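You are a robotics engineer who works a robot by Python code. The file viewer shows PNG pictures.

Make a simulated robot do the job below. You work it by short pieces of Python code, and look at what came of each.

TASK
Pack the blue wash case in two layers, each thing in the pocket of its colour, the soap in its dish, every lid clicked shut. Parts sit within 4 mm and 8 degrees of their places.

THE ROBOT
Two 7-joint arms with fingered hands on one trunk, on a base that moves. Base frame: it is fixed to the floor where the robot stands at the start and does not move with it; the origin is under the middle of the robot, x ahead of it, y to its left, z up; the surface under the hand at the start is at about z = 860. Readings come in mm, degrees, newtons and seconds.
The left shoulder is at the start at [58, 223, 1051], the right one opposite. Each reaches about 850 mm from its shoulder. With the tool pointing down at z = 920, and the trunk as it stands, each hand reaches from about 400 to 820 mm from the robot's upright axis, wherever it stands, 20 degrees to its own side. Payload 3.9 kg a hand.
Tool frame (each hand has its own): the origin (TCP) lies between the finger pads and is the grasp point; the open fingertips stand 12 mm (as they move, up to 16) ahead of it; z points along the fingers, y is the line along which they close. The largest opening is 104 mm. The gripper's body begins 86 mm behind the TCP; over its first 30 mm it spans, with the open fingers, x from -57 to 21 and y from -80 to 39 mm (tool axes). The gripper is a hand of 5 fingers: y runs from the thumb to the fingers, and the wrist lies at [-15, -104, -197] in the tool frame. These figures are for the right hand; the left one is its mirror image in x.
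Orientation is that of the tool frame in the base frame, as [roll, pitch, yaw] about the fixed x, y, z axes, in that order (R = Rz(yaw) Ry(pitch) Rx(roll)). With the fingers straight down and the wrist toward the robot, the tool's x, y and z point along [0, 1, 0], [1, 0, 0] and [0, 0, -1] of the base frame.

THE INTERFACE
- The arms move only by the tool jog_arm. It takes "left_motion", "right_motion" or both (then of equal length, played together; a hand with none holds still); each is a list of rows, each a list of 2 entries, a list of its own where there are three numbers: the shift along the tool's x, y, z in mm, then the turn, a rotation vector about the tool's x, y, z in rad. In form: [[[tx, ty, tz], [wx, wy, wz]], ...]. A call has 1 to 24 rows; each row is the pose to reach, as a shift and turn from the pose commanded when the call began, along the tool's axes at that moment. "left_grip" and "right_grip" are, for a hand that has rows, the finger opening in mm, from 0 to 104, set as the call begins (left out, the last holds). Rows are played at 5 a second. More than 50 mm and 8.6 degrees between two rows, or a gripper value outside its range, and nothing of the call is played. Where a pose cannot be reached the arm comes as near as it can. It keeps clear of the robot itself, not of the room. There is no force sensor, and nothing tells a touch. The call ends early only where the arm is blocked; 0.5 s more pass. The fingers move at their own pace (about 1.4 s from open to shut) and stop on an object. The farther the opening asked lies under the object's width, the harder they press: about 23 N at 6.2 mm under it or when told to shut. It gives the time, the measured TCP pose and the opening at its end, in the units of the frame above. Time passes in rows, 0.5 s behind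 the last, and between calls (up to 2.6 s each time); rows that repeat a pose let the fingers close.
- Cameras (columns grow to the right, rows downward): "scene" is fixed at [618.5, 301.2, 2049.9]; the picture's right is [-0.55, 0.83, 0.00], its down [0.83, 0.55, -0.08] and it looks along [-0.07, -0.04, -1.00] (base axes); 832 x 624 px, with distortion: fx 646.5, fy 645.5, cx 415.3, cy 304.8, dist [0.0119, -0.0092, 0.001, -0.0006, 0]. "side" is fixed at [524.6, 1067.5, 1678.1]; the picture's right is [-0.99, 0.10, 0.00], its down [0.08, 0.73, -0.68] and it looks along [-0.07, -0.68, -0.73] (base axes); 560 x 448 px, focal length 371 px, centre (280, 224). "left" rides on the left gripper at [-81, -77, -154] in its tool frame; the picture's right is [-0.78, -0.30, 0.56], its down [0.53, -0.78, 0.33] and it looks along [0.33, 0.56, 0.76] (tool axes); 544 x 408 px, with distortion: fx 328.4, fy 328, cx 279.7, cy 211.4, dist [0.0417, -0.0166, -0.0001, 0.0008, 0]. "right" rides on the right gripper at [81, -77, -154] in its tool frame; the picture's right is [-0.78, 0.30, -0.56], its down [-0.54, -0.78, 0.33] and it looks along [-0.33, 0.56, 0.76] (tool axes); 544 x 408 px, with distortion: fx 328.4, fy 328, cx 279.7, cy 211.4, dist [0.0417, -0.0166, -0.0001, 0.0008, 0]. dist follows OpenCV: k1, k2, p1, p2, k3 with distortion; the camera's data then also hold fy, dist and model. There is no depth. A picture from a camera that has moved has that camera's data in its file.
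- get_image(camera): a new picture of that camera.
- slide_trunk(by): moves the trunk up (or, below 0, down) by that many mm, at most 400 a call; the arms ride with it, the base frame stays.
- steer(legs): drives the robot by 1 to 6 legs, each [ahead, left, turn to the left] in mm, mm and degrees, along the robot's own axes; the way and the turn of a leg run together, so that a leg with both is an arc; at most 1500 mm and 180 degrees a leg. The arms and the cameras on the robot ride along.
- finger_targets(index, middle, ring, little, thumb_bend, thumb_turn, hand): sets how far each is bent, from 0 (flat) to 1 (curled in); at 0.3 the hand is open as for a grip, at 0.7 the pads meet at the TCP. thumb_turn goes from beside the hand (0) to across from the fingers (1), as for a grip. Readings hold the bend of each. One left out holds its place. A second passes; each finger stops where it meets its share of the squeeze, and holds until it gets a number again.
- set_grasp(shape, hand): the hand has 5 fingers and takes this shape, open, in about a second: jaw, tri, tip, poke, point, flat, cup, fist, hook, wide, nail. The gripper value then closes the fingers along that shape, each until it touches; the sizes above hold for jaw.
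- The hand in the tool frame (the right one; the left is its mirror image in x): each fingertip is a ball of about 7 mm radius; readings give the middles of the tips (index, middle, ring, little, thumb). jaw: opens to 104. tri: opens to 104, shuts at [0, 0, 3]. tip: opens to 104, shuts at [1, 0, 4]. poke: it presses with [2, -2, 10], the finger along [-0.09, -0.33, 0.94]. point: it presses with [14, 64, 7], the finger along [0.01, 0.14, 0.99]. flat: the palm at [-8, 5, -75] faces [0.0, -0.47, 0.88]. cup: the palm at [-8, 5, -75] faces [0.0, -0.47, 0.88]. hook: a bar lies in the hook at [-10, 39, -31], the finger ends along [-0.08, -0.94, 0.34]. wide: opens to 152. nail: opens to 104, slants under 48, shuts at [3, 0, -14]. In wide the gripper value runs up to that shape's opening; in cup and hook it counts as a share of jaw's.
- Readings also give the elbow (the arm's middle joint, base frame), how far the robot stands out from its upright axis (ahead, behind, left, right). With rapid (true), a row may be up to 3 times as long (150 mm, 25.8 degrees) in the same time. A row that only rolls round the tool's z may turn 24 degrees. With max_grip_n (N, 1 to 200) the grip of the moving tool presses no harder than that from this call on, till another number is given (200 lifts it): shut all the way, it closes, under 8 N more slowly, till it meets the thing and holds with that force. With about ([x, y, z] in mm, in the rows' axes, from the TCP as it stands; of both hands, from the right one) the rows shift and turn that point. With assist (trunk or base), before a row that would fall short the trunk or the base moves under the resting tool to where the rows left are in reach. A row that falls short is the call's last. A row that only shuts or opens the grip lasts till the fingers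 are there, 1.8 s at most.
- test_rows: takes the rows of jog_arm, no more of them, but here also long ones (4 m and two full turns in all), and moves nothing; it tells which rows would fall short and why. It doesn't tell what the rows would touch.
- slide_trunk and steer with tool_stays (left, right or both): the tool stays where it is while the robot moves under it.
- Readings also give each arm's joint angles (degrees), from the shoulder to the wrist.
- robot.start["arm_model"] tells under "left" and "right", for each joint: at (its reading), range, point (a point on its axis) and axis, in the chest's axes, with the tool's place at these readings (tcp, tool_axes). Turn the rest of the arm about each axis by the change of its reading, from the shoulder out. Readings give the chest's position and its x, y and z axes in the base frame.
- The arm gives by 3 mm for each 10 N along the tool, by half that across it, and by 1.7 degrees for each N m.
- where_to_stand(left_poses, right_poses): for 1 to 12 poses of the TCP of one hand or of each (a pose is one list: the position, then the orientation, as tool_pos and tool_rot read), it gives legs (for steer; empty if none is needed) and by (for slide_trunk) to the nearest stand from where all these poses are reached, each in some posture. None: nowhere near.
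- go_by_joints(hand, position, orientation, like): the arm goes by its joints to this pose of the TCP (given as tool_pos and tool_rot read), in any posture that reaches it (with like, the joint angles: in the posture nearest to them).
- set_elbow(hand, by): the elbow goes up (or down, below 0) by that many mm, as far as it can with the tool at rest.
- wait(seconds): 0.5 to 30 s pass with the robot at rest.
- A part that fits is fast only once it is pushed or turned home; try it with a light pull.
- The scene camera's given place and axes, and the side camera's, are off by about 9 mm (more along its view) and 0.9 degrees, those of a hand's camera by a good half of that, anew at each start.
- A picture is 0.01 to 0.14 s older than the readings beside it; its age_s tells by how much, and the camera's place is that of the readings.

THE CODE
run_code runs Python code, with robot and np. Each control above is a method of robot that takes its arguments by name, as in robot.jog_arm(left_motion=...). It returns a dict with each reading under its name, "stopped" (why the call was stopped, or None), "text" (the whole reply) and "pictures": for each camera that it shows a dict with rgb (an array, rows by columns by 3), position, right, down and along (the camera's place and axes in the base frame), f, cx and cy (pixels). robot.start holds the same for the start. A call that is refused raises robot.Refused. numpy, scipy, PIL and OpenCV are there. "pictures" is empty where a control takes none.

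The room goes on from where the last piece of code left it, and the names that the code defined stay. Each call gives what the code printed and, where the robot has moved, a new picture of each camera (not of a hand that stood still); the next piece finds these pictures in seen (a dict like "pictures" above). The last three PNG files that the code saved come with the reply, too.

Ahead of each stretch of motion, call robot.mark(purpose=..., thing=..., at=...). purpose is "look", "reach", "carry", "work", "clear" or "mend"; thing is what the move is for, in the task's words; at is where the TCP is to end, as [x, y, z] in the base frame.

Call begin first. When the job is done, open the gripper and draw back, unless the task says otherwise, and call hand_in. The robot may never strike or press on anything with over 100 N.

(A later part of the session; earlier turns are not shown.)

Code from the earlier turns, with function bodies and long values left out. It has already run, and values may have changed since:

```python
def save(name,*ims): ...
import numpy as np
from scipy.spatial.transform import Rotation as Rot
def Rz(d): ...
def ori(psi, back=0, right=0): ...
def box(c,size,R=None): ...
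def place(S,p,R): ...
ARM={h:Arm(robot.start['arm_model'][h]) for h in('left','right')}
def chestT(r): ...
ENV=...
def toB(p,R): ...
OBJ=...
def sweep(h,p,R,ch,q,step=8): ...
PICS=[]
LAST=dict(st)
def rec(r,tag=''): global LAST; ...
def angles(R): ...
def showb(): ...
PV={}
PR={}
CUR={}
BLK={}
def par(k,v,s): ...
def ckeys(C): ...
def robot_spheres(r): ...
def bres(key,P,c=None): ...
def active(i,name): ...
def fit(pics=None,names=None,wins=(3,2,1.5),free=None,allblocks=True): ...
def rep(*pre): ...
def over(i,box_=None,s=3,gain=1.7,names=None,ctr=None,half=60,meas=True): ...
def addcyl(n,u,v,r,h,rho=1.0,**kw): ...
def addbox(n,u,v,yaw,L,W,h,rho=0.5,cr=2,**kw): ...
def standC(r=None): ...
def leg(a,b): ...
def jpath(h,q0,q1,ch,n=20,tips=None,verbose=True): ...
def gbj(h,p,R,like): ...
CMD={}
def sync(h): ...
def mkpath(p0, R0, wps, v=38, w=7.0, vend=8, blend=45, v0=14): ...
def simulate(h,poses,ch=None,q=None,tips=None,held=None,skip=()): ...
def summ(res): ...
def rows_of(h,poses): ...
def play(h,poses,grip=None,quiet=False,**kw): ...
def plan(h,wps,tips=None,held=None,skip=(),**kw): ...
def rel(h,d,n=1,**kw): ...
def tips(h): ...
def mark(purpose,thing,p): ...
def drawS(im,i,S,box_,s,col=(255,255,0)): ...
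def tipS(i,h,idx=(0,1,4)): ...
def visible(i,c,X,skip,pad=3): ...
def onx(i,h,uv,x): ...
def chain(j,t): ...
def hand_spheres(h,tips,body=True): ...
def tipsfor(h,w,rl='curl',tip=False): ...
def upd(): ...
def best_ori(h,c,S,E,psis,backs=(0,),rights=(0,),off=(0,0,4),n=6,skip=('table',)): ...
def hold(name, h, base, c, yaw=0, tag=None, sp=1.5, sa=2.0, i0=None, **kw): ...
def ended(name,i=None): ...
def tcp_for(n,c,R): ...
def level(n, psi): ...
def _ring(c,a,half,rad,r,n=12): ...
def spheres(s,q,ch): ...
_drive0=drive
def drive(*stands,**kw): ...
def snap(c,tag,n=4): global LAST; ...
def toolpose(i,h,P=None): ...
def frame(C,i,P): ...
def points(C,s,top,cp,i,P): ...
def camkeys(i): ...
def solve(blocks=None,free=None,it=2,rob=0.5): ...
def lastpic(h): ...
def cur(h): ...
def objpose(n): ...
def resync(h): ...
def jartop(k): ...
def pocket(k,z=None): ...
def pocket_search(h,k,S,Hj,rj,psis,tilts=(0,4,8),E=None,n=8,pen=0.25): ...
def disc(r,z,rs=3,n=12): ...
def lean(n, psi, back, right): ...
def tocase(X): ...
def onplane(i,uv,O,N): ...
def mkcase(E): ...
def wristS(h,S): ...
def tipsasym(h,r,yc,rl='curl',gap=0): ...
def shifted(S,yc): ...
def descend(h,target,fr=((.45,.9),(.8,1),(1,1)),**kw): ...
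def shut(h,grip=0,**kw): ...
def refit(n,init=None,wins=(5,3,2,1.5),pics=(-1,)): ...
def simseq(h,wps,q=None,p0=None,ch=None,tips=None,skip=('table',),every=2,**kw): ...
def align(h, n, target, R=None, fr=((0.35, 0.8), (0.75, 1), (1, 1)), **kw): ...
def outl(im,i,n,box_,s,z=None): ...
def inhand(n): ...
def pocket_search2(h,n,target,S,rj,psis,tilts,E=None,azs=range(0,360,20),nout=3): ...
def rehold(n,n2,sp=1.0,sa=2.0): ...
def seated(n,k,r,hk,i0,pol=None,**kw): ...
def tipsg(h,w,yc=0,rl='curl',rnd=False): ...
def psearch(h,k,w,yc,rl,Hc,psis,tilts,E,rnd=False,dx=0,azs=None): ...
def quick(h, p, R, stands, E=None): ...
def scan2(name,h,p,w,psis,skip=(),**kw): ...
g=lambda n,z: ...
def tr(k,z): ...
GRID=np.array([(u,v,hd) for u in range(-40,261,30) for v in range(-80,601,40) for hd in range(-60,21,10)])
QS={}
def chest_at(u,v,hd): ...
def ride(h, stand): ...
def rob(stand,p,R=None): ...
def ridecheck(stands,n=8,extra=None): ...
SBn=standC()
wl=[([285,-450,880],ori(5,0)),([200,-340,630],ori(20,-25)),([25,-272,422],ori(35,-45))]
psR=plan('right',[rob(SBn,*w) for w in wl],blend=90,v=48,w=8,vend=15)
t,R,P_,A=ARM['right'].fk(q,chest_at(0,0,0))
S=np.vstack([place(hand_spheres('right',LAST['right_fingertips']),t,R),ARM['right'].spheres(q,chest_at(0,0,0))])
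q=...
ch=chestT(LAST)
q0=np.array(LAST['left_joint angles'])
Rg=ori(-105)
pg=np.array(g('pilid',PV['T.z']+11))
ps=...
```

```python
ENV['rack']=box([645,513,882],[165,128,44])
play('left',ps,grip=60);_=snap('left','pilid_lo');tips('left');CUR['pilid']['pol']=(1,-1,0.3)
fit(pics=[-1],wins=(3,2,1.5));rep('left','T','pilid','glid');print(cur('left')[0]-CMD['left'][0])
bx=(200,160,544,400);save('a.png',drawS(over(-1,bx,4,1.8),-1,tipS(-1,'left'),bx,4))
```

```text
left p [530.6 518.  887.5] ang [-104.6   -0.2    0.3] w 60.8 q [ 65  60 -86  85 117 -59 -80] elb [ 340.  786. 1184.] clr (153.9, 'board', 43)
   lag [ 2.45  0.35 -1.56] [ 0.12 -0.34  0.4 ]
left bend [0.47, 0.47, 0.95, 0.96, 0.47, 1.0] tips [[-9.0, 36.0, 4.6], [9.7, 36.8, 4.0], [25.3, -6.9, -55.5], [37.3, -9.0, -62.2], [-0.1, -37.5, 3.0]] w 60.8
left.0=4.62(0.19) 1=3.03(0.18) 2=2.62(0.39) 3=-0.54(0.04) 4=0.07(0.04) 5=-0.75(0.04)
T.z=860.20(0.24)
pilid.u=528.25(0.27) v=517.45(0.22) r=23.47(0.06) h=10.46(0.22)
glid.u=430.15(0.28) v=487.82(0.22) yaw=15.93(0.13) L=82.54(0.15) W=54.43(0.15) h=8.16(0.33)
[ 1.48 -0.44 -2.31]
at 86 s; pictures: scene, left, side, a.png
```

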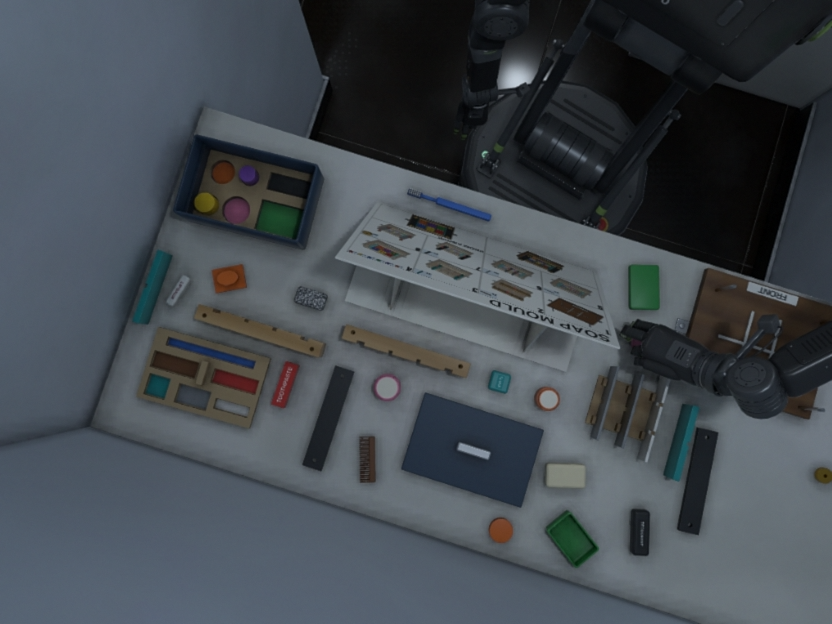

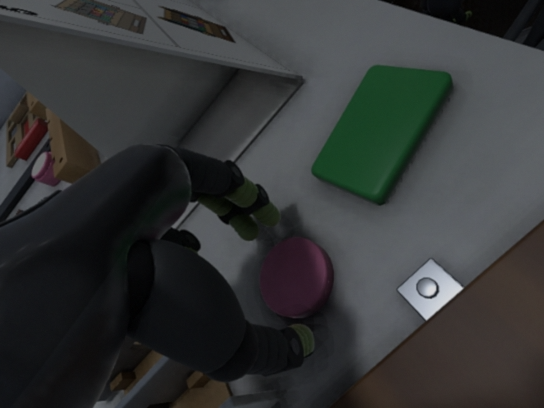

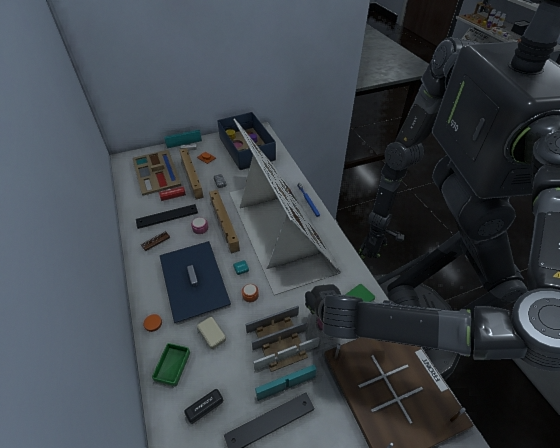

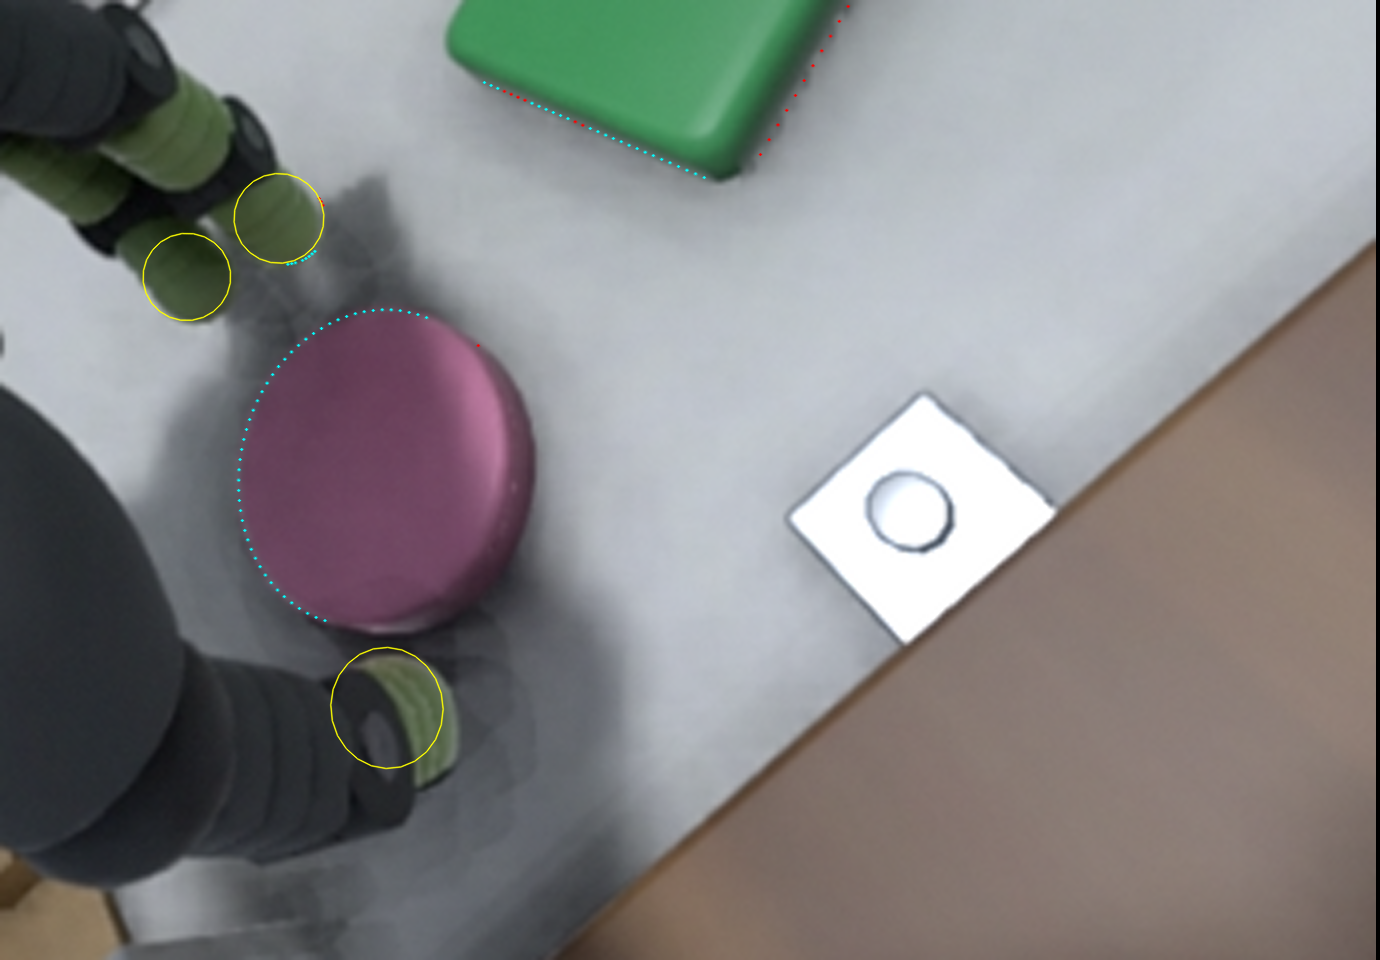

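```python
CUR['tipleft']['t']=(0,0)
pl_=np.array(g('pilid',PV['T.z']+6.9));pg=pl_-Rg@np.array([-0.3,0.0,4.1])
descend('left',pg);shut('left');ended('pilid');OBJ.pop('pilid');_=snap('left','pilid_grip')
CUR['glid'].update(rho=par('glid.rho',3,1.5),z0=('T.z',par('glid.z0',1,2)),lw=0.3)
fit(pics=[-1],wins=(2,1.5));pc,Rc=cur('left');print(pc-pg)
T_=np.array(LAST['left_fingertips']);yc=((T_[0,1]+T_[1,1])/2+T_[4,1])/2+1
hold('pilid','left',CUR['pilid'],(pc+Rc@[0,yc,0])*[1,1,0]+[0,0,PV['T.z']]);refit('pilidH');print(objpose('pilidH'))
save('a.png',over(-1,(220,200,360,350),5,2.0))
```

```text
d [ -1.12   0.16 -15.55]
left p [529.  518.3 873.1] ang [-104.6   -0.2    0.2] w 60.8 q [ 63  59 -86  84 117 -58 -81] elb [ 346.  784. 1181.] clr (153.8, 'table', 34)
   lag [ 1.98  0.44 -0.41] [ 0.14 -0.24  0.4 ]
left bend [0.55, 0.56, 0.99, 1.0, 0.55, 1.0] tips [[-8.5, 27.0, 4.4], [8.5, 26.1, 2.4], [25.1, -7.0, -61.1], [36.0, -8.6, -67.3], [-0.1, -27.5, 3.0]] w 37.3
[0.56 1.05 2.15]
pilidH.x=1.60(0.42) y=1.59(0.47) z=13.07(0.76) rz=-0.01(1.99) rx=5.74(0.65) ry=4.60(0.89)
(array([530.32, 516.53, 860.29]), array([[ 1.  ,  0.  ,  0.08],
       [ 0.01,  0.99, -0.1 ],
       [-0.08,  0.1 ,  0.99]]))
at 89 s; pictures: scene, left, side, a.png
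```

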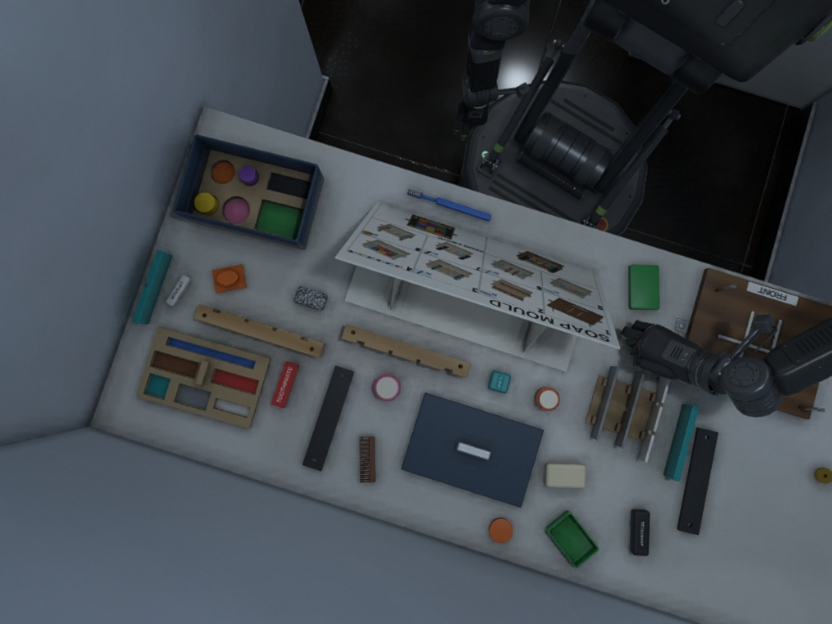

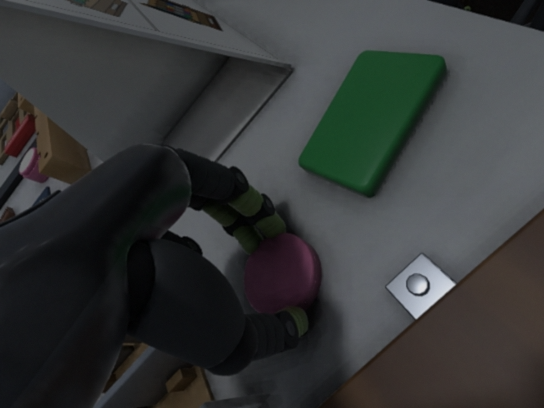

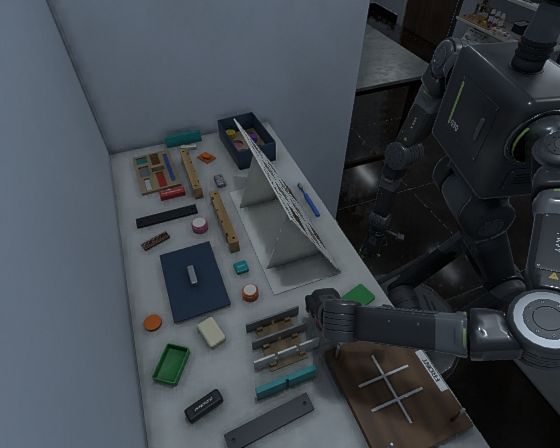

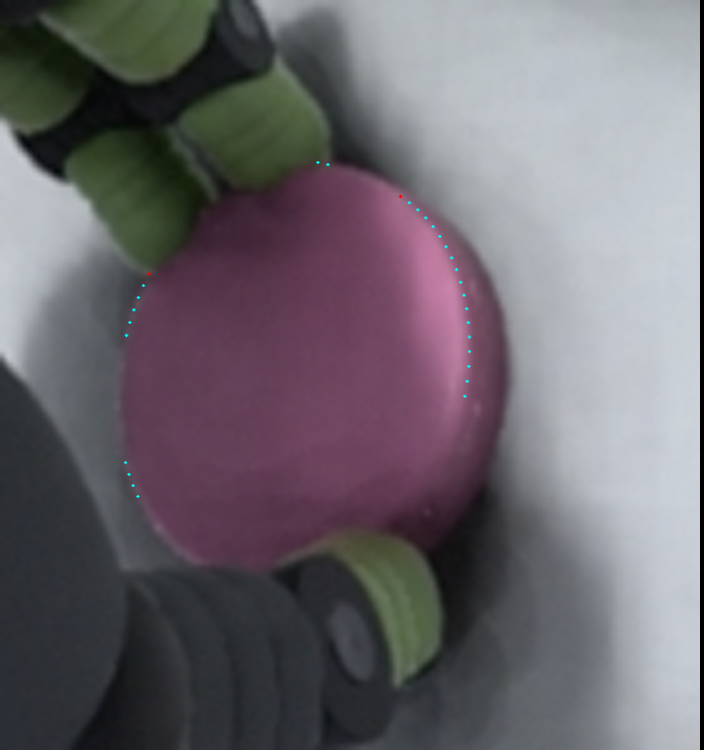

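```python
for k in ckeys(CUR['pilidH']):
    if k.startswith('pilidH.'):PV[k]=PR[k][0]
BLK.pop((len(PICS)-1,'pilidH'));CUR['pilidH'].pop('pol');CUR['pilidH']['lw']=0.6;CUR['pilidH']['t']=(len(PICS),1e9)
m=QS['pijar'][0];ok=(GRID[:,0]<=200)
for j in np.argsort(-(m-1000*~ok)+0.12*np.abs(GRID[:,1]-100)+0.3*np.abs(GRID[:,2]+25))[:6]:print(GRID[j],m[j].round())
m=QS['case'].min(0)
for j in np.argsort(-np.minimum(m,70)+0.05*np.abs(GRID[:,1]-100)-0.03*GRID[:,0]+100*(GRID[:,1]<0))[:6]:print(GRID[j],QS['case'][:,j].round())
for st_ in((200,200,-35),(200,280,-35),(170,240,-20)):
    ch=chest_at(*st_)
    for ps_ in(-75,-95):
        F=sweep('left',np.array(g('pijar',892)),ori(ps_),ch,[90,60,-100,100,100,-40,-30],10);print(st_,ps_,[(f[0].round().astype(int).tolist(),round(f[2][0])) for f in F[::3] if f[2][0]>0])
```

```text
[170 120 -30] 85.0
[170  80 -30] 84.0
[200  80 -20] 83.0
[200 120 -20] 83.0
[140 120 -40] 84.0
[170 160 -30] 85.0
[-40  80 -50] [ 64.  94. 114.  79.  69.  64.  90.]
[-40 120 -50] [ 64.  94. 107.  76.  75.  64.  85.]
[-40  80 -60] [ 64.  94. 106.  83.  63.  63.  83.]
[-40 160 -60] [ 64.  94. 114.  79.  71.  67.  89.]
[-40  40 -50] [ 64.  94. 112.  79.  64.  66.  88.]
[-40 120 -60] [ 64.  94. 110.  83.  67.  61.  85.]
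(200, 200, -35) -75 [([101, 44, -141, 94, 88, -10, 12], 92), ([81, 53, -109, 94, 79, -27, 6], 58), ([57, 54, -75, 94, 71, -42, -1], 26), ([36, 45, -43, 94, 62, -58, -10], 7)]
(200, 200, -35) -95 [([100, 42, -140, 85, 155, -21, -70], 99), ([89, 49, -120, 85, 124, -28, -49], 70), ([70, 52, -91, 85, 102, -40, -39], 34), ([49, 48, -58, 85, 86, -55, -38], 2)]
(200, 280, -35) -75 [([98, 31, -139, 84, 96, -11, 13], 92), ([81, 40, -108, 84, 79, -29, 10], 66), ([60, 41, -75, 84, 67, -45, 2], 37), ([42, 32, -43, 83, 54, -62, -9], 17)]
(200, 280, -35) -95 [([96, 30, -138, 74, 158, -22, -65], 94), ([87, 36, -118, 74, 126, -29, -45], 71), ([71, 39, -90, 74, 100, -42, -35], 42), ([53, 35, -58, 74, 80, -58, -35], 14)]
(170, 240, -20) -75 [([94, 14, -137, 63, 153, -19, -46], 57), ([86, 20, -119, 63, 120, -26, -27], 38), ([73, 23, -91, 63, 92, -40, -20], 6)]
(170, 240, -20) -95 [([88, 13, -129, 49, 159, -40, -74], 38), ([78, 17, -103, 49, 127, -46, -61], 2)]
at 89 s; pictures: none, as the robot has not moved
```

```python
def back_to(stand,p,R):
    # the pose to take now, so that after driving to stand it is (p,R)
    a=standC();M=Rz(a[2]-stand[2]);return M@(np.array(p,float)-[stand[0],stand[1],0])+[a[0],a[1],0],M@R
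def preride(h,ps,stands,tips=None,held=None):
    # clearance while driving, with the arm as it will be after the poses ps
    global LAST
    keep=LAST;q=simulate(h,ps)[-1]['q'];L=dict(LAST);L[h+'_joint angles']=list(q);a,b=toB(*ps[-1]);L[h+'_tool_pos']=a;L[h+'_tool_rot']=b;LAST=L
    try:ridecheck(stands,extra=None if held is None else place(held,*ps[-1]))
    finally:LAST=keep
    return q
S2=(200,240,-35);Rj=ori(-80);pj=np.array(g('pijar',892));P1=back_to(S2,pj+[-10,15,300],Rj);print(P1[0])
p,R=CMD['left'];pcm=cur('left')[0];lagc=pcm-p;CMD['left']=(p+[1.5,0,-2.3],R);p=CMD['left'][0]
mark('carry','pink lid',pj)
ps=plan('left',[(p+[0,0,90],R),(np.array([555,500,1130]),ori(-80)),P1],skip=('table',),blend=50,v=45,w=8,vend=14,v0=8)
q=preride('left',ps,[S2],held=disc(24,13))
q,e=simseq('left',[(pj+[5,0,150],Rj),(pj,Rj)],q=q,p0=(pj+[-10,15,300],Rj),ch=chest_at(*S2),skip=('table','pijar'),every=3)
```

```text
[ 582.55  414.18 1192.  ]
rows 11 ikerr 0.0 margin 46 arm (76.7, 'pin1', 0) hand (9.2, 'rack', 0) held (999, '', 0) other 336 qend [100  52 -82  95  99 -69  -1]
ride [(53.1, 'board', 231, np.float64(0.12))]
   [ 731.  110. 1179.] [ 99  53 -82  95  98 -67  -1] e0 (122.9, 'board', 4) (148.7, 'board', 45)
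   [ 741.  100. 1081.] [ 89  53 -86  96  92 -56  -2] e0 (98.5, 'board', 4) (113.8, 'board', 61)
   [742.  97. 974.] [ 79  51 -91  93  85 -44  -4] e0 (69.9, 'board', 4) (44.1, 'board', 61)
   [740.  97. 900.] [ 72  48 -93  88  82 -36  -6] e0 (47.2, 'board', 4) (38.2, 'blk1', 8)
   [739.  97. 892.] [ 71  48 -93  87  82 -35  -6] e0 (44.7, 'board', 4) (34.2, 'blk1', 7)
at 89 s; pictures: none, as the robot has not moved
```

```python
play('left',ps);_=snap('left','pi_air');tips('left');fit(pics=[-1],names=[n for n in CUR if n!='pilidH'],wins=(2.5,1.5));print('lag',cur('left')[0]-CMD['left'][0])
refit('pilidH');print(objpose('pilidH')[1][:,2]);im1=over(-1,(220,200,360,350),5,2.0)
def drive(*stands,**kw):
    # keeps the commanded poses riding with the base
    a=standC();r=_drive0(*stands,**kw)
    for h in CMD:sync(h)
    p_=snap('left','drive');fit(pics=[-1],names=[n for n in CUR if 'H' not in n],wins=(3,2,1.5),free=lambda k:k.startswith('pic'),allblocks=False);resync('left');return r
r=drive(S2)
Rj=level('pilidH',-80);pj=tcp_for('pilidH',jartop('pijar'),Rj);print(angles(Rj))
save('a.png',im1)
ps=plan('left',[(pj+[5,0,150],Rj),(pj+[0,0,20],Rj)],skip=('table',),vend=7)
```

```text
left p [ 581.7  414.  1193.1] ang [-60.   -0.2   0.3] w 36.6 q [101  52 -82  96  98 -69   0] elb [ 381.  751. 1306.] clr (161.9, 'chest', 0)
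   lag [-0.8  -0.19  1.1 ] [ 0.32 -0.16 -0.03]
left bend [0.55, 0.56, 1.0, 1.0, 0.55, 1.0] tips [[-8.5, 27.0, 4.4], [9.0, 25.8, 3.9], [25.1, -4.3, -65.9], [37.4, -4.3, -71.8], [-0.4, -28.7, 2.8]] w 36.6
lag [-0.96 -1.13  1.92]
pilidH.x=-0.40(0.31) y=-1.15(0.35) z=11.75(0.58) rz=-0.02(2.00) rx=-0.96(0.79) ry=-3.02(0.96)
[-0.05 -0.03  1.  ]
now [200.6 238.1 -34.9]
[-79.99  -0.41  -2.88]
rows 11 ikerr 0.0 margin 47 arm (50.6, 'board', 10) hand (21.4, 'pijar', 10) held (999, '', 0) other 336 qend [ 74  48 -91  87  88 -40  -9]
at 94 s; pictures: scene, right, left, side, a.png
```

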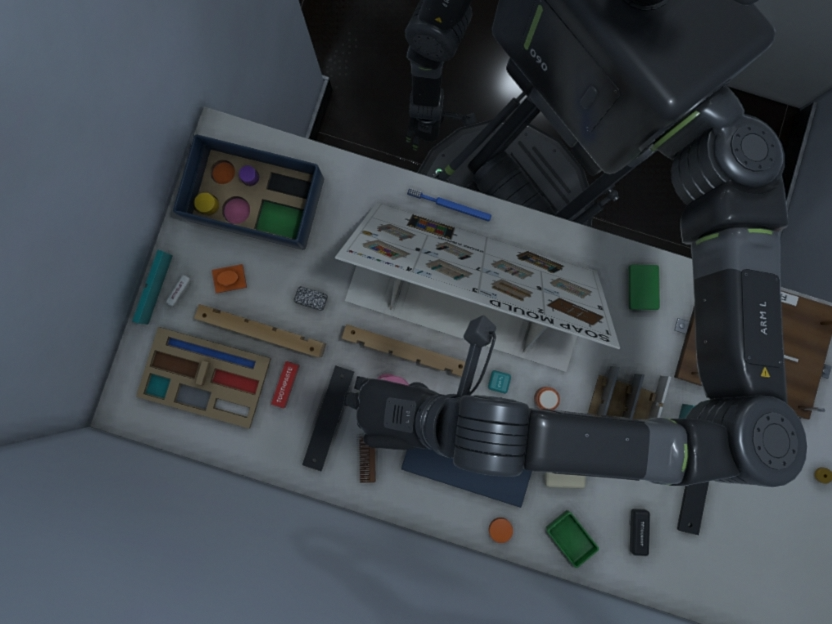

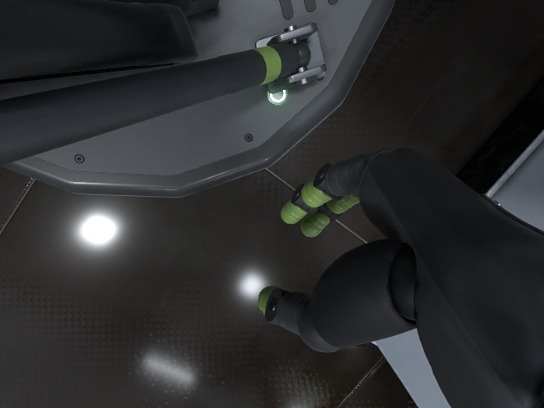

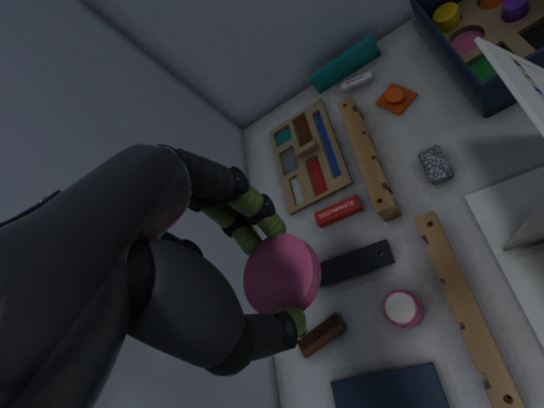

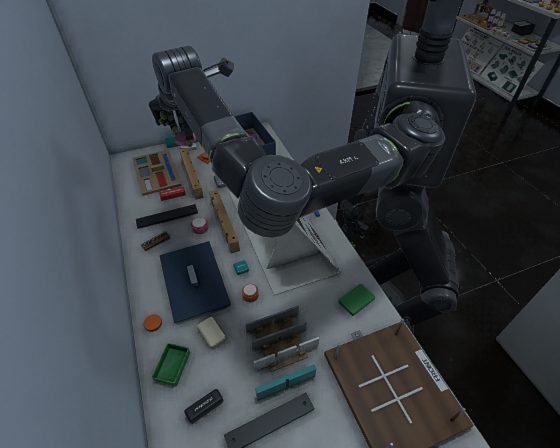

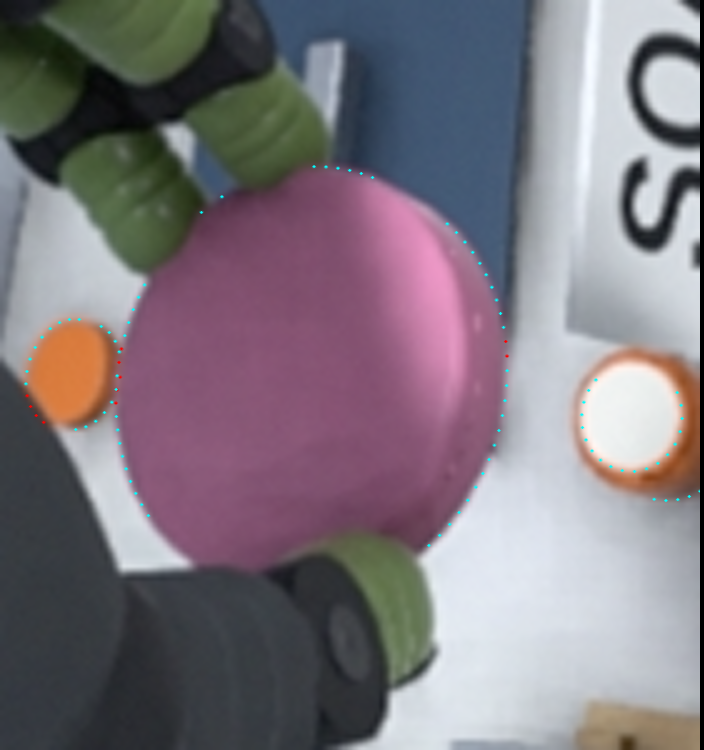

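```python
import inspect
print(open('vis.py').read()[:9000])
print(len(ps),ps[0][0],ps[-1][0],pj)
print({k:v for k,v in CUR['pilidH'].items() if k!='fr'}); print(CUR['pijar'],CUR.get('pijar_d'))
rep('pilidH','pilid','pijar')
```

```text
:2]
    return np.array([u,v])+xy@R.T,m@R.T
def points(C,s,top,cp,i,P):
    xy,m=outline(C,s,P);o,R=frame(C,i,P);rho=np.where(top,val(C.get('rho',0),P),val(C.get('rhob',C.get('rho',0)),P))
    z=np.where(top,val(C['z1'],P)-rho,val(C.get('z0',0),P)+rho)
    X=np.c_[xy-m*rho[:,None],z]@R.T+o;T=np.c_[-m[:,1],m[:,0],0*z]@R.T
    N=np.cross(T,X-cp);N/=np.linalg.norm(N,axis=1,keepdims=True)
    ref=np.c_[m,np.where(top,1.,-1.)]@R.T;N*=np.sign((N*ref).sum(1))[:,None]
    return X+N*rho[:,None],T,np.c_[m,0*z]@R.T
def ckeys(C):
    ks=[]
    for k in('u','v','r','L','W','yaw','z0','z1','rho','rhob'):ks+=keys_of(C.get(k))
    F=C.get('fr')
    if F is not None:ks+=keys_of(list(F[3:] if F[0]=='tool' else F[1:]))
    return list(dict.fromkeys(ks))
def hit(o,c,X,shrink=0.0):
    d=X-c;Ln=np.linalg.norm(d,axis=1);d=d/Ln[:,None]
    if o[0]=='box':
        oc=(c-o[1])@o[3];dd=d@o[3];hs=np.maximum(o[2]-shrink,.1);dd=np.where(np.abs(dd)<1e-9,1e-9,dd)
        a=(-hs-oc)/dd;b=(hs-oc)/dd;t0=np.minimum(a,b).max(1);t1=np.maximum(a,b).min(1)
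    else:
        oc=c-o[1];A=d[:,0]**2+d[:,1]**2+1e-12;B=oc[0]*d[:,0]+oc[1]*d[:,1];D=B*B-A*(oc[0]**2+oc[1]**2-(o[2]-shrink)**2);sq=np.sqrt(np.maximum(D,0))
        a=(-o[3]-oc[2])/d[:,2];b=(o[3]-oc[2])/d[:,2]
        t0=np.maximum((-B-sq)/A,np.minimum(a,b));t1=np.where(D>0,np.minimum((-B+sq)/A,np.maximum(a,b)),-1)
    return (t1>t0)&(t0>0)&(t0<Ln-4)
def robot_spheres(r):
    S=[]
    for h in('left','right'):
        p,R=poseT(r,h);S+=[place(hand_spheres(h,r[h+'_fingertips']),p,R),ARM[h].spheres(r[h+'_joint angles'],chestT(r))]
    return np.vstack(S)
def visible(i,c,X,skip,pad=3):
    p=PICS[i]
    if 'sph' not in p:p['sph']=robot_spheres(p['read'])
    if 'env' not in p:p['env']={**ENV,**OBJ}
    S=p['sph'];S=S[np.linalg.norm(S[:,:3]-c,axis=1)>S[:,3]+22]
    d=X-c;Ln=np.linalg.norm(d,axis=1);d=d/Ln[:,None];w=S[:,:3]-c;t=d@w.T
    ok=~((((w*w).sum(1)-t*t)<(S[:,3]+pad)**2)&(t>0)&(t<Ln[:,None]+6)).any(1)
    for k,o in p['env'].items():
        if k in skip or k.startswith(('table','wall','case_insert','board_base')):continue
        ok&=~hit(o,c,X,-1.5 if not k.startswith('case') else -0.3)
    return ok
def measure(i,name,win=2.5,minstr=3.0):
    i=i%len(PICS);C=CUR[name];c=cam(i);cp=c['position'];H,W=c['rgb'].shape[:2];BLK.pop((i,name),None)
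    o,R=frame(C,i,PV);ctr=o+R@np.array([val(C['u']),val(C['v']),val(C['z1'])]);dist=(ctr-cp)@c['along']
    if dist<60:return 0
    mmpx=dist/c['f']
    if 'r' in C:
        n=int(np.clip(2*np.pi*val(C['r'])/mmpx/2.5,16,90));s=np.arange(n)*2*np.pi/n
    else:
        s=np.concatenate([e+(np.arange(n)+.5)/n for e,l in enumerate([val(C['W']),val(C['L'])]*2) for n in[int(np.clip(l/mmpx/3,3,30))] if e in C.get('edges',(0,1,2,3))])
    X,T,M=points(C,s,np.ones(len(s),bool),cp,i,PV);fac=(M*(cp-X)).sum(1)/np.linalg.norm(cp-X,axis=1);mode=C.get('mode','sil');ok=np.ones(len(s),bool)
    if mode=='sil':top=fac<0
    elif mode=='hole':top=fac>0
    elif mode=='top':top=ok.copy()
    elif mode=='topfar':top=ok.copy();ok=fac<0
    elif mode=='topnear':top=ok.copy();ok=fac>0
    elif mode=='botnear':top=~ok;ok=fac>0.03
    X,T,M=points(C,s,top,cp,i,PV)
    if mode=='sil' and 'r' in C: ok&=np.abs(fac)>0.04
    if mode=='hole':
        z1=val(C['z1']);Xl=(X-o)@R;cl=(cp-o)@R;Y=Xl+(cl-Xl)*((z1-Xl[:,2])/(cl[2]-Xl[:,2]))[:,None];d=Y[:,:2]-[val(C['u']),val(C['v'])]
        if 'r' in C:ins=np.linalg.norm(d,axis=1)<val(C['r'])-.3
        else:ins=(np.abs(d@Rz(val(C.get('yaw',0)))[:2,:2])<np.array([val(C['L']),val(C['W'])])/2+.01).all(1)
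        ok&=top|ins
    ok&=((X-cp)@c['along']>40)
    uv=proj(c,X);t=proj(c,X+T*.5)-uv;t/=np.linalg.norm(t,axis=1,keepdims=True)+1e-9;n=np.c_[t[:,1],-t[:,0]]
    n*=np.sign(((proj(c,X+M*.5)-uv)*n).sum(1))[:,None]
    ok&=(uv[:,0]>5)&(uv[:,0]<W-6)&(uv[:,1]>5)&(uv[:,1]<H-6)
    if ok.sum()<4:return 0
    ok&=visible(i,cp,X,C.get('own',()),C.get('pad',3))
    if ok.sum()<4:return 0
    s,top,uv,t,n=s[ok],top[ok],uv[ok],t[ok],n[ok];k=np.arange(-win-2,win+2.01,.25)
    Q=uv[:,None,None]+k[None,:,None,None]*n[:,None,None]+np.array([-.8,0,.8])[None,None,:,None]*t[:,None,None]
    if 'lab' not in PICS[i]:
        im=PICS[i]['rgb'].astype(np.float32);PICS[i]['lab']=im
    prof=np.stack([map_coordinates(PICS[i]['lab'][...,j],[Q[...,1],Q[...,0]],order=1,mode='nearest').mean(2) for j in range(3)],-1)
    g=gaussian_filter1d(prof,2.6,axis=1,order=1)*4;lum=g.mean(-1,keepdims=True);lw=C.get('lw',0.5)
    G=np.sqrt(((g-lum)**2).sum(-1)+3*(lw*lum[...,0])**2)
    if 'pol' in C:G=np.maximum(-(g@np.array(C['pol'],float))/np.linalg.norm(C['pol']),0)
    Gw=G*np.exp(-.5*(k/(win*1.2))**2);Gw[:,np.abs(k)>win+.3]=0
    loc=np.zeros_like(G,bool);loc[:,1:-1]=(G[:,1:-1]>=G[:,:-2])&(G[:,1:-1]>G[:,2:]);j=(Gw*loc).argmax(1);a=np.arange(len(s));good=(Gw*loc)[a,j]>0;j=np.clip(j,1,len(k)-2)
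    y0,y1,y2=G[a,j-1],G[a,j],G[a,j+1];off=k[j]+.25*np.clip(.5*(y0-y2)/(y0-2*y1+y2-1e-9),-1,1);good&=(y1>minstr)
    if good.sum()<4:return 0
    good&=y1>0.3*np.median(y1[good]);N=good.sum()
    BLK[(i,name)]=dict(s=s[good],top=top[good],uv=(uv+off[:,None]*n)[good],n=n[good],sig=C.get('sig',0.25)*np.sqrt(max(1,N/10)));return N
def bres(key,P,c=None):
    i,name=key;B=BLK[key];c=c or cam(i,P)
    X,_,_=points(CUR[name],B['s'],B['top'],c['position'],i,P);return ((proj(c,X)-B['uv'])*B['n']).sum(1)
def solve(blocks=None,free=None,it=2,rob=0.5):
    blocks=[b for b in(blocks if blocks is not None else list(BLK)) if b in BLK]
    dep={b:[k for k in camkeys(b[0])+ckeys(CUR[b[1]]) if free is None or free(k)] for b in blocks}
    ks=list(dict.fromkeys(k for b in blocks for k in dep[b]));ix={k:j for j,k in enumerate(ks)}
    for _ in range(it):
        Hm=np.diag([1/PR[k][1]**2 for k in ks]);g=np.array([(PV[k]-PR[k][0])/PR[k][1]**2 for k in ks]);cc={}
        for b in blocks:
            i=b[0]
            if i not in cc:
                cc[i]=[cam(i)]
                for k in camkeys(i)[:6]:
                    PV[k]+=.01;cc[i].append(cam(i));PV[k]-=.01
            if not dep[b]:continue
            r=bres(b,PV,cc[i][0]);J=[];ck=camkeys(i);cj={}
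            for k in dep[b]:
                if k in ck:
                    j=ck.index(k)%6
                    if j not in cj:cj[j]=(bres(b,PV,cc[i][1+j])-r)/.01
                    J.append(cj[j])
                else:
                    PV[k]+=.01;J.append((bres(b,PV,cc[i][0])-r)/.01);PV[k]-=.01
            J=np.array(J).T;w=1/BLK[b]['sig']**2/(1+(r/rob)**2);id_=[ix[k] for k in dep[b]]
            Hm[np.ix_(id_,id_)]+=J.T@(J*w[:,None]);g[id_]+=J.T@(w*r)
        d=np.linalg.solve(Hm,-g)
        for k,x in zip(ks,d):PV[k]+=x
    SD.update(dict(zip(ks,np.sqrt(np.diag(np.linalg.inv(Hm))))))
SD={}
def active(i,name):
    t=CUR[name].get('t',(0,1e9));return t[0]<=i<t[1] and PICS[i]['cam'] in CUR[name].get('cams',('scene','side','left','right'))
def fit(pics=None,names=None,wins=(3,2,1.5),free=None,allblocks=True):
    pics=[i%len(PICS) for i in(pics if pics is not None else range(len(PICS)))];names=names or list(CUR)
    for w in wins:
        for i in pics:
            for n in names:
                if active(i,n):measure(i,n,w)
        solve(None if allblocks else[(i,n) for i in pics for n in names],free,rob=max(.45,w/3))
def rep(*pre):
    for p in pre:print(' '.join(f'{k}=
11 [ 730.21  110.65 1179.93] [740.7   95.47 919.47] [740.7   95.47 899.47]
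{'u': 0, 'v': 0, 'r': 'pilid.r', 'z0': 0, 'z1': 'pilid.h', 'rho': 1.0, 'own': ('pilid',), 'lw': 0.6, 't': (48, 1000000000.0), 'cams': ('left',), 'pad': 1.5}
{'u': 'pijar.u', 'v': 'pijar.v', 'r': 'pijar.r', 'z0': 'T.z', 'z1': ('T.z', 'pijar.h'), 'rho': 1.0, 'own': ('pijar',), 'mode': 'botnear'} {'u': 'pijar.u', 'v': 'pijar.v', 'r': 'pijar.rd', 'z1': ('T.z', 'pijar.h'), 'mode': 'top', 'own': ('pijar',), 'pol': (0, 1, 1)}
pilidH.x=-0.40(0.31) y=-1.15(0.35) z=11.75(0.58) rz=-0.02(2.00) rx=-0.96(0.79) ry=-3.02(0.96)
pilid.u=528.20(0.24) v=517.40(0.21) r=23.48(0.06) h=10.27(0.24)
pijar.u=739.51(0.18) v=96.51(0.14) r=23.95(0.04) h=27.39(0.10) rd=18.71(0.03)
at 94 s; pictures: none, as the robot has not moved
```

```python
mark('carry','pink lid onto pink jar',pj)
play('left',ps)
p_=snap('left','pi_above');ended('pijar_d',len(PICS)-1)
fit(pics=[-1]);rep('pilidH','pijar')
print(objpose('pilidH')[0],jartop('pijar'))
save('a.png',over(-1,(170,150,420,408),4))
```

```text
left p [739.7  96.3 920. ] ang [-80.2  -0.2  -2.7] w 36.1 q [ 74  48 -91  88  87 -40  -8] elb [ 653.  481. 1193.] clr (52.4, 'board', 4)
   lag [-0.99  0.87  0.53] [-0.18 -0.21 -0.2 ]
pilidH.x=-0.61(0.32) y=-0.93(0.36) z=12.64(0.58) rz=-0.09(1.99) rx=-0.96(0.76) ry=-1.39(0.83)
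pijar.u=739.72(0.17) v=96.58(0.14) r=23.95(0.03) h=27.47(0.10) rd=18.74(0.03)
[737.78  96.71 908.89] [739.72  96.58 887.55]
at 97 s; pictures: scene, left, side, a.png
```

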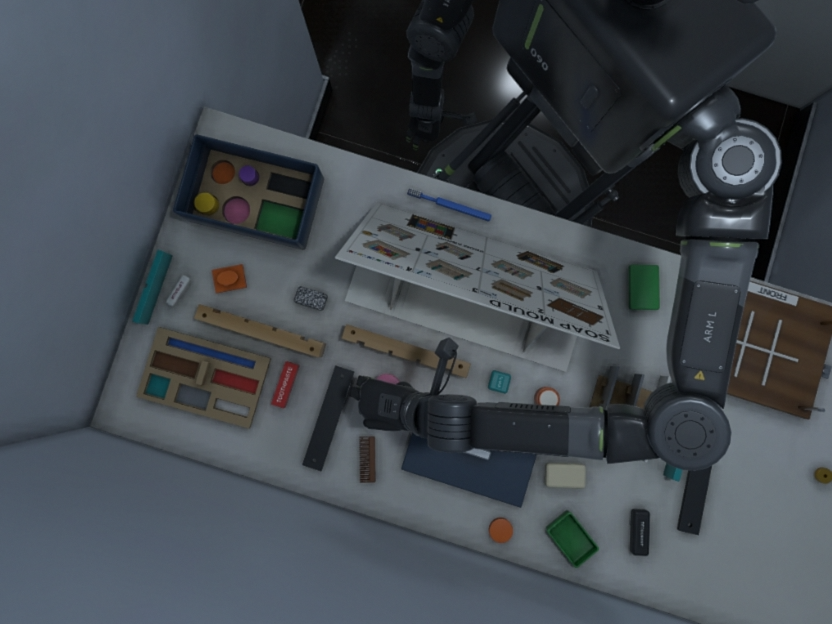

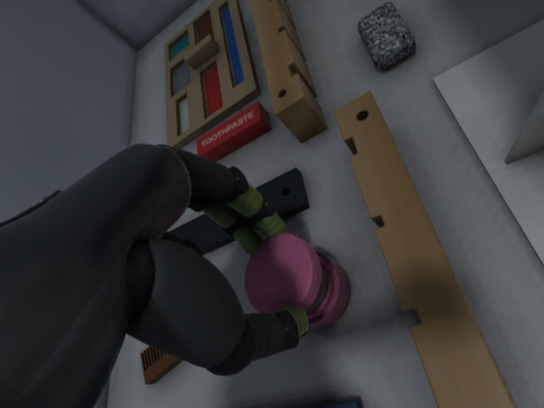

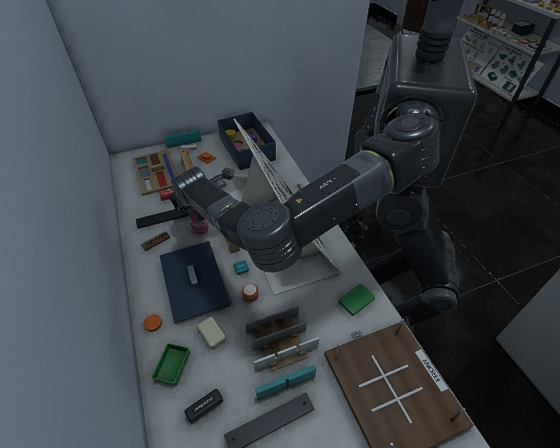

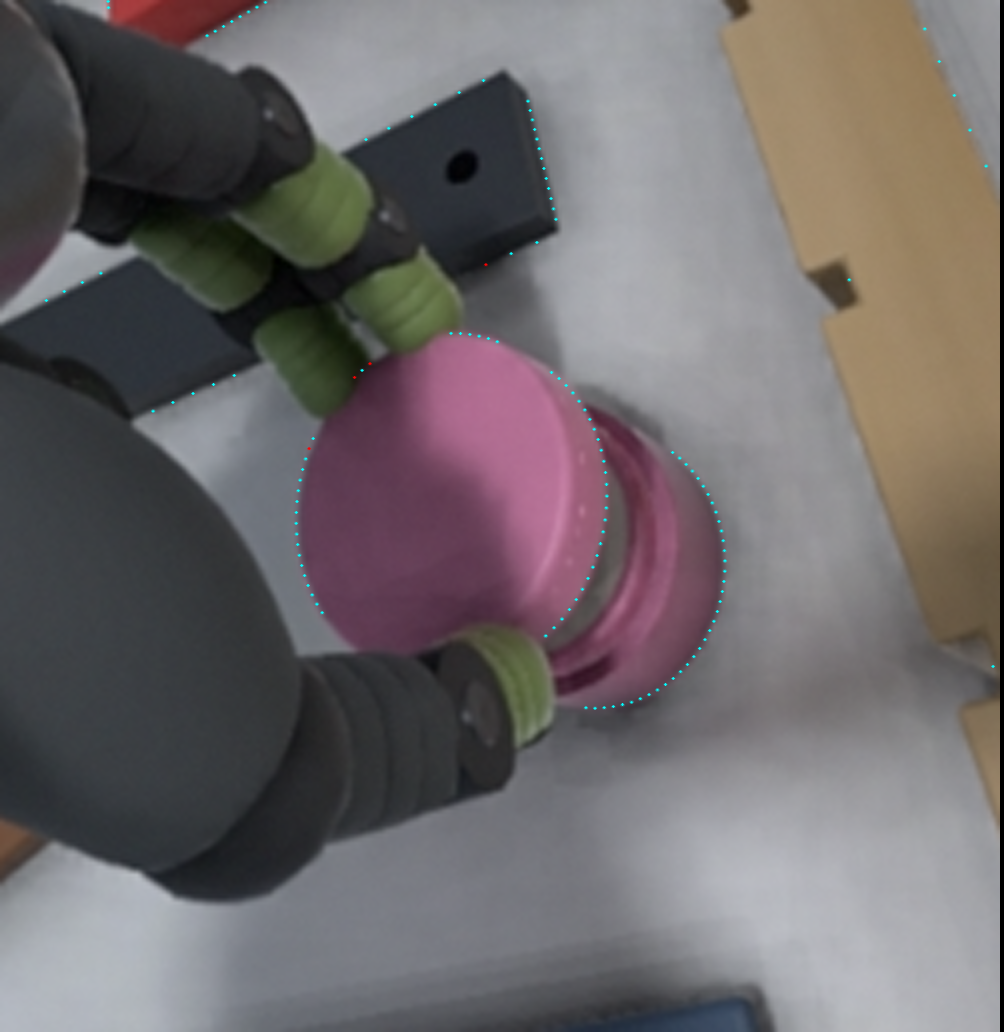

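```python
print([k for k in PV if k.endswith('.r')]);print({k:round(PV[k],2) for k in PV if k.endswith('.r') or k.endswith('.h')})
tips('left');o,Ro=inhand('pilidH');T=np.array(LAST['left_fingertips'])
for j in(0,1,4):
    d=Ro.T@(T[j]-o);print(j,d.round(2),np.hypot(*d[:2]).round(2))
for n in [n for n in CUR if 'H' in n]:
    o,Ro=inhand(n);print(n,CUR[n]['t'],o.round(2),CUR[n]['r'])
    i=CUR[n]['t'][0];h=CUR[n]['fr'][1];T=np.array(PICS[i]['read'][h+'_fingertips'])
    print('   ',[ (np.hypot(*(Ro.T@(T[j]-o))[:2]).round(2),(Ro.T@(T[j]-o))[2].round(1)) for j in(0,1,4)],PICS[i]['read'][h+'_gripper_width'])
print(cur('left'),np.degrees(Rot.from_matrix(objpose('pilidH')[1]).as_euler('xyz')))
```

```text
['ylid.r', 'pulid.r', 'olid.r', 'pilid.r', 'yjar.r', 'pujar.r', 'pijar.r', 'ojar.r', 'Py.r', 'Ppi.r', 'Ppu.r', 'Po.r', 'tip.r']
{'ylid.r': np.float64(17.73), 'ylid.h': np.float64(10.41), 'pulid.r': np.float64(14.85), 'pulid.h': np.float64(10.7), 'olid.r': np.float64(20.85), 'olid.h': np.float64(9.58), 'pilid.r': np.float64(23.51), 'pilid.h': np.float64(10.46), 'yjar.r': np.float64(17.33), 'yjar.h': np.float64(26.47), 'pujar.r': np.float64(14.9), 'pujar.h': np.float64(27.54), 'pijar.r': np.float64(23.95), 'pijar.h': np.float64(27.47), 'ojar.r': np.float64(20.81), 'ojar.h': np.float64(26.66), 'clid.h': np.float64(9.76), 'blk1.h': np.float64(9.52), 'blk2.h': np.float64(8.74), 'paste.h': np.float64(18.54), 'glid.h': np.float64(11.51), 'floss.h': np.float64(12.71), 'trim.h': np.float64(20.07), 'soap.h': np.float64(21.25), 'dish.h': np.float64(15.84), 'tray.h': np.float64(10.06), 'case.h': np.float64(79.02), 'Py.r': np.float64(19.43), 'Ppi.r': np.float64(25.48), 'Ppu.r': np.float64(16.37), 'Po.r': np.float64(22.23), 'tip.r': np.float64(6.64), 'bar1.h': np.float64(45.09), 'bar2.h':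 np.float64(44.9), 'tealR.h': np.float64(45.05), 'tr.h': np.float64(9.76), 'puC.h': np.float64(31.96), 'yC.h': np.float64(32.04)}
left bend [0.55, 0.55, 1.0, 1.0, 0.55, 1.0] tips [[-8.6, 26.1, 3.4], [9.0, 25.8, 3.9], [25.1, -4.3, -65.9], [37.4, -4.3, -71.8], [-0.9, -27.7, 2.8]] w 36.1
0 [-14.37 -24.33   9.02] 28.26
1 [  2.73 -28.46   8.13] 28.59
4 [ 6.64 25.78 10.23] 26.62
pulidH (16, 20) [ 1.1   0.11 11.54] pulid.r
    [(np.float64(21.0), np.float64(9.9)), (np.float64(20.13), np.float64(8.3)), (np.float64(17.87), np.float64(7.9))] 23.9
pulidH2 (20, 21) [ 0.73  0.29 11.44] pulid.r
    [(np.float64(19.72), np.float64(8.7)), (np.float64(20.33), np.float64(9.6)), (np.float64(18.24), np.float64(8.5))] 22.5
puCH (22, 25) [ 1.78 -0.27 32.82] pulid.r
    [(np.float64(19.86), np.float64(29.0)), (np.float64(20.13), np.float64(30.2)), (np.float64(17.62), np.float64(29.6))] 22.7
ylidH (27, 28) [ 0.2  -3.59 11.68] ylid.r
    [(np.float64(25.33), np.float64(7.4)), (np.float64(24.58), np.float64(7.6)), (np.float64(22.35), np.float64(8.2))] 29.4
ylidH2 (28, 30) [ 1.41 -3.17 11.25] ylid.r
    [(np.float64(23.38), np.float64(8.3)), (np.float64(23.8), np.float64(6.9)), (np.float64(20.68), np.float64(7.4))] 23.6
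yCH (33, 34) [-3.98 13.97 31.46] ylid.r
    [(np.float64(22.78), np.float64(27.4)), (np.float64(21.43), np.float64(26.1)), (np.float64(21.74), np.float64(27.6))] 26.5
yCH2 (34, 37) [-2.64 13.65 30.53] ylid.r
    [(np.float64(23.0), np.float64(26.1)), (np.float64(21.89), np.float64(25.6)), (np.float64(21.18), np.float64(26.2))] 26.2
yCH3 (37, 39) [-2.73 13.3  29.87] ylid.r
    [(np.float64(23.33), np.float64(25.5)), (np.float64(22.58), np.float64(23.9)), (np.float64(20.5), np.float64(25.6))] 25.9
pilidH (48, 1000000000.0) [-0.61 -0.93 12.64] pilid.r
    [(np.float64(29.09), np.float64(8.0)), (np.float64(28.59), np.float64(8.1)), (np.float64(27.62), np.float64(10.2))] 36.6
(array([739.15,  95.92, 921.48]), array([[ 0.98,  0.17, -0.05],
       [ 0.17, -0.99, -0.  ],
       [-0.05, -0.01, -1.  ]])) [-0.09  1.47 24.49]
at 97 s; pictures: none, as the robot has not moved
```

```python
Rj=level('pilidH',-80)
align('left','pilidH',jartop('pijar')+[0,0,2],Rj)
p_=snap('left','pi_near');fit(pics=[-1]);rep('pilidH','pijar')
c,Ro=objpose('pilidH');print(c,c-jartop('pijar'),Ro[:,2])
save('a.png',over(-1,(220,210,380,350),6),over(-1,(220,210,380,350),6,names=[]))
```

```text
d [  1.65  -0.29 -19.32] [ 0.7  -1.3   0.09]
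left p [741.   96.1 900.2] ang [-80.1  -1.1  -1.6] w 36.1 q [ 72  47 -92  86  85 -38  -8] elb [ 656.  474. 1189.] clr (45.4, 'board', 4)
   lag [-1.36  0.89  0.05] [ 0.21  0.16 -0.22]
pilidH.x=-0.90(0.29) y=-1.28(0.32) z=12.52(0.53) rz=-0.03(1.99) rx=-0.21(0.57) ry=-0.80(0.67)
pijar.u=739.83(0.17) v=96.56(0.14) r=23.95(0.03) h=27.46(0.09) rd=18.74(0.03)
[739.1   97.07 888.93] [-0.73  0.51  1.46] [ 0.02 -0.01  1.  ]
at 98 s; pictures: scene, left, side, a.png
```

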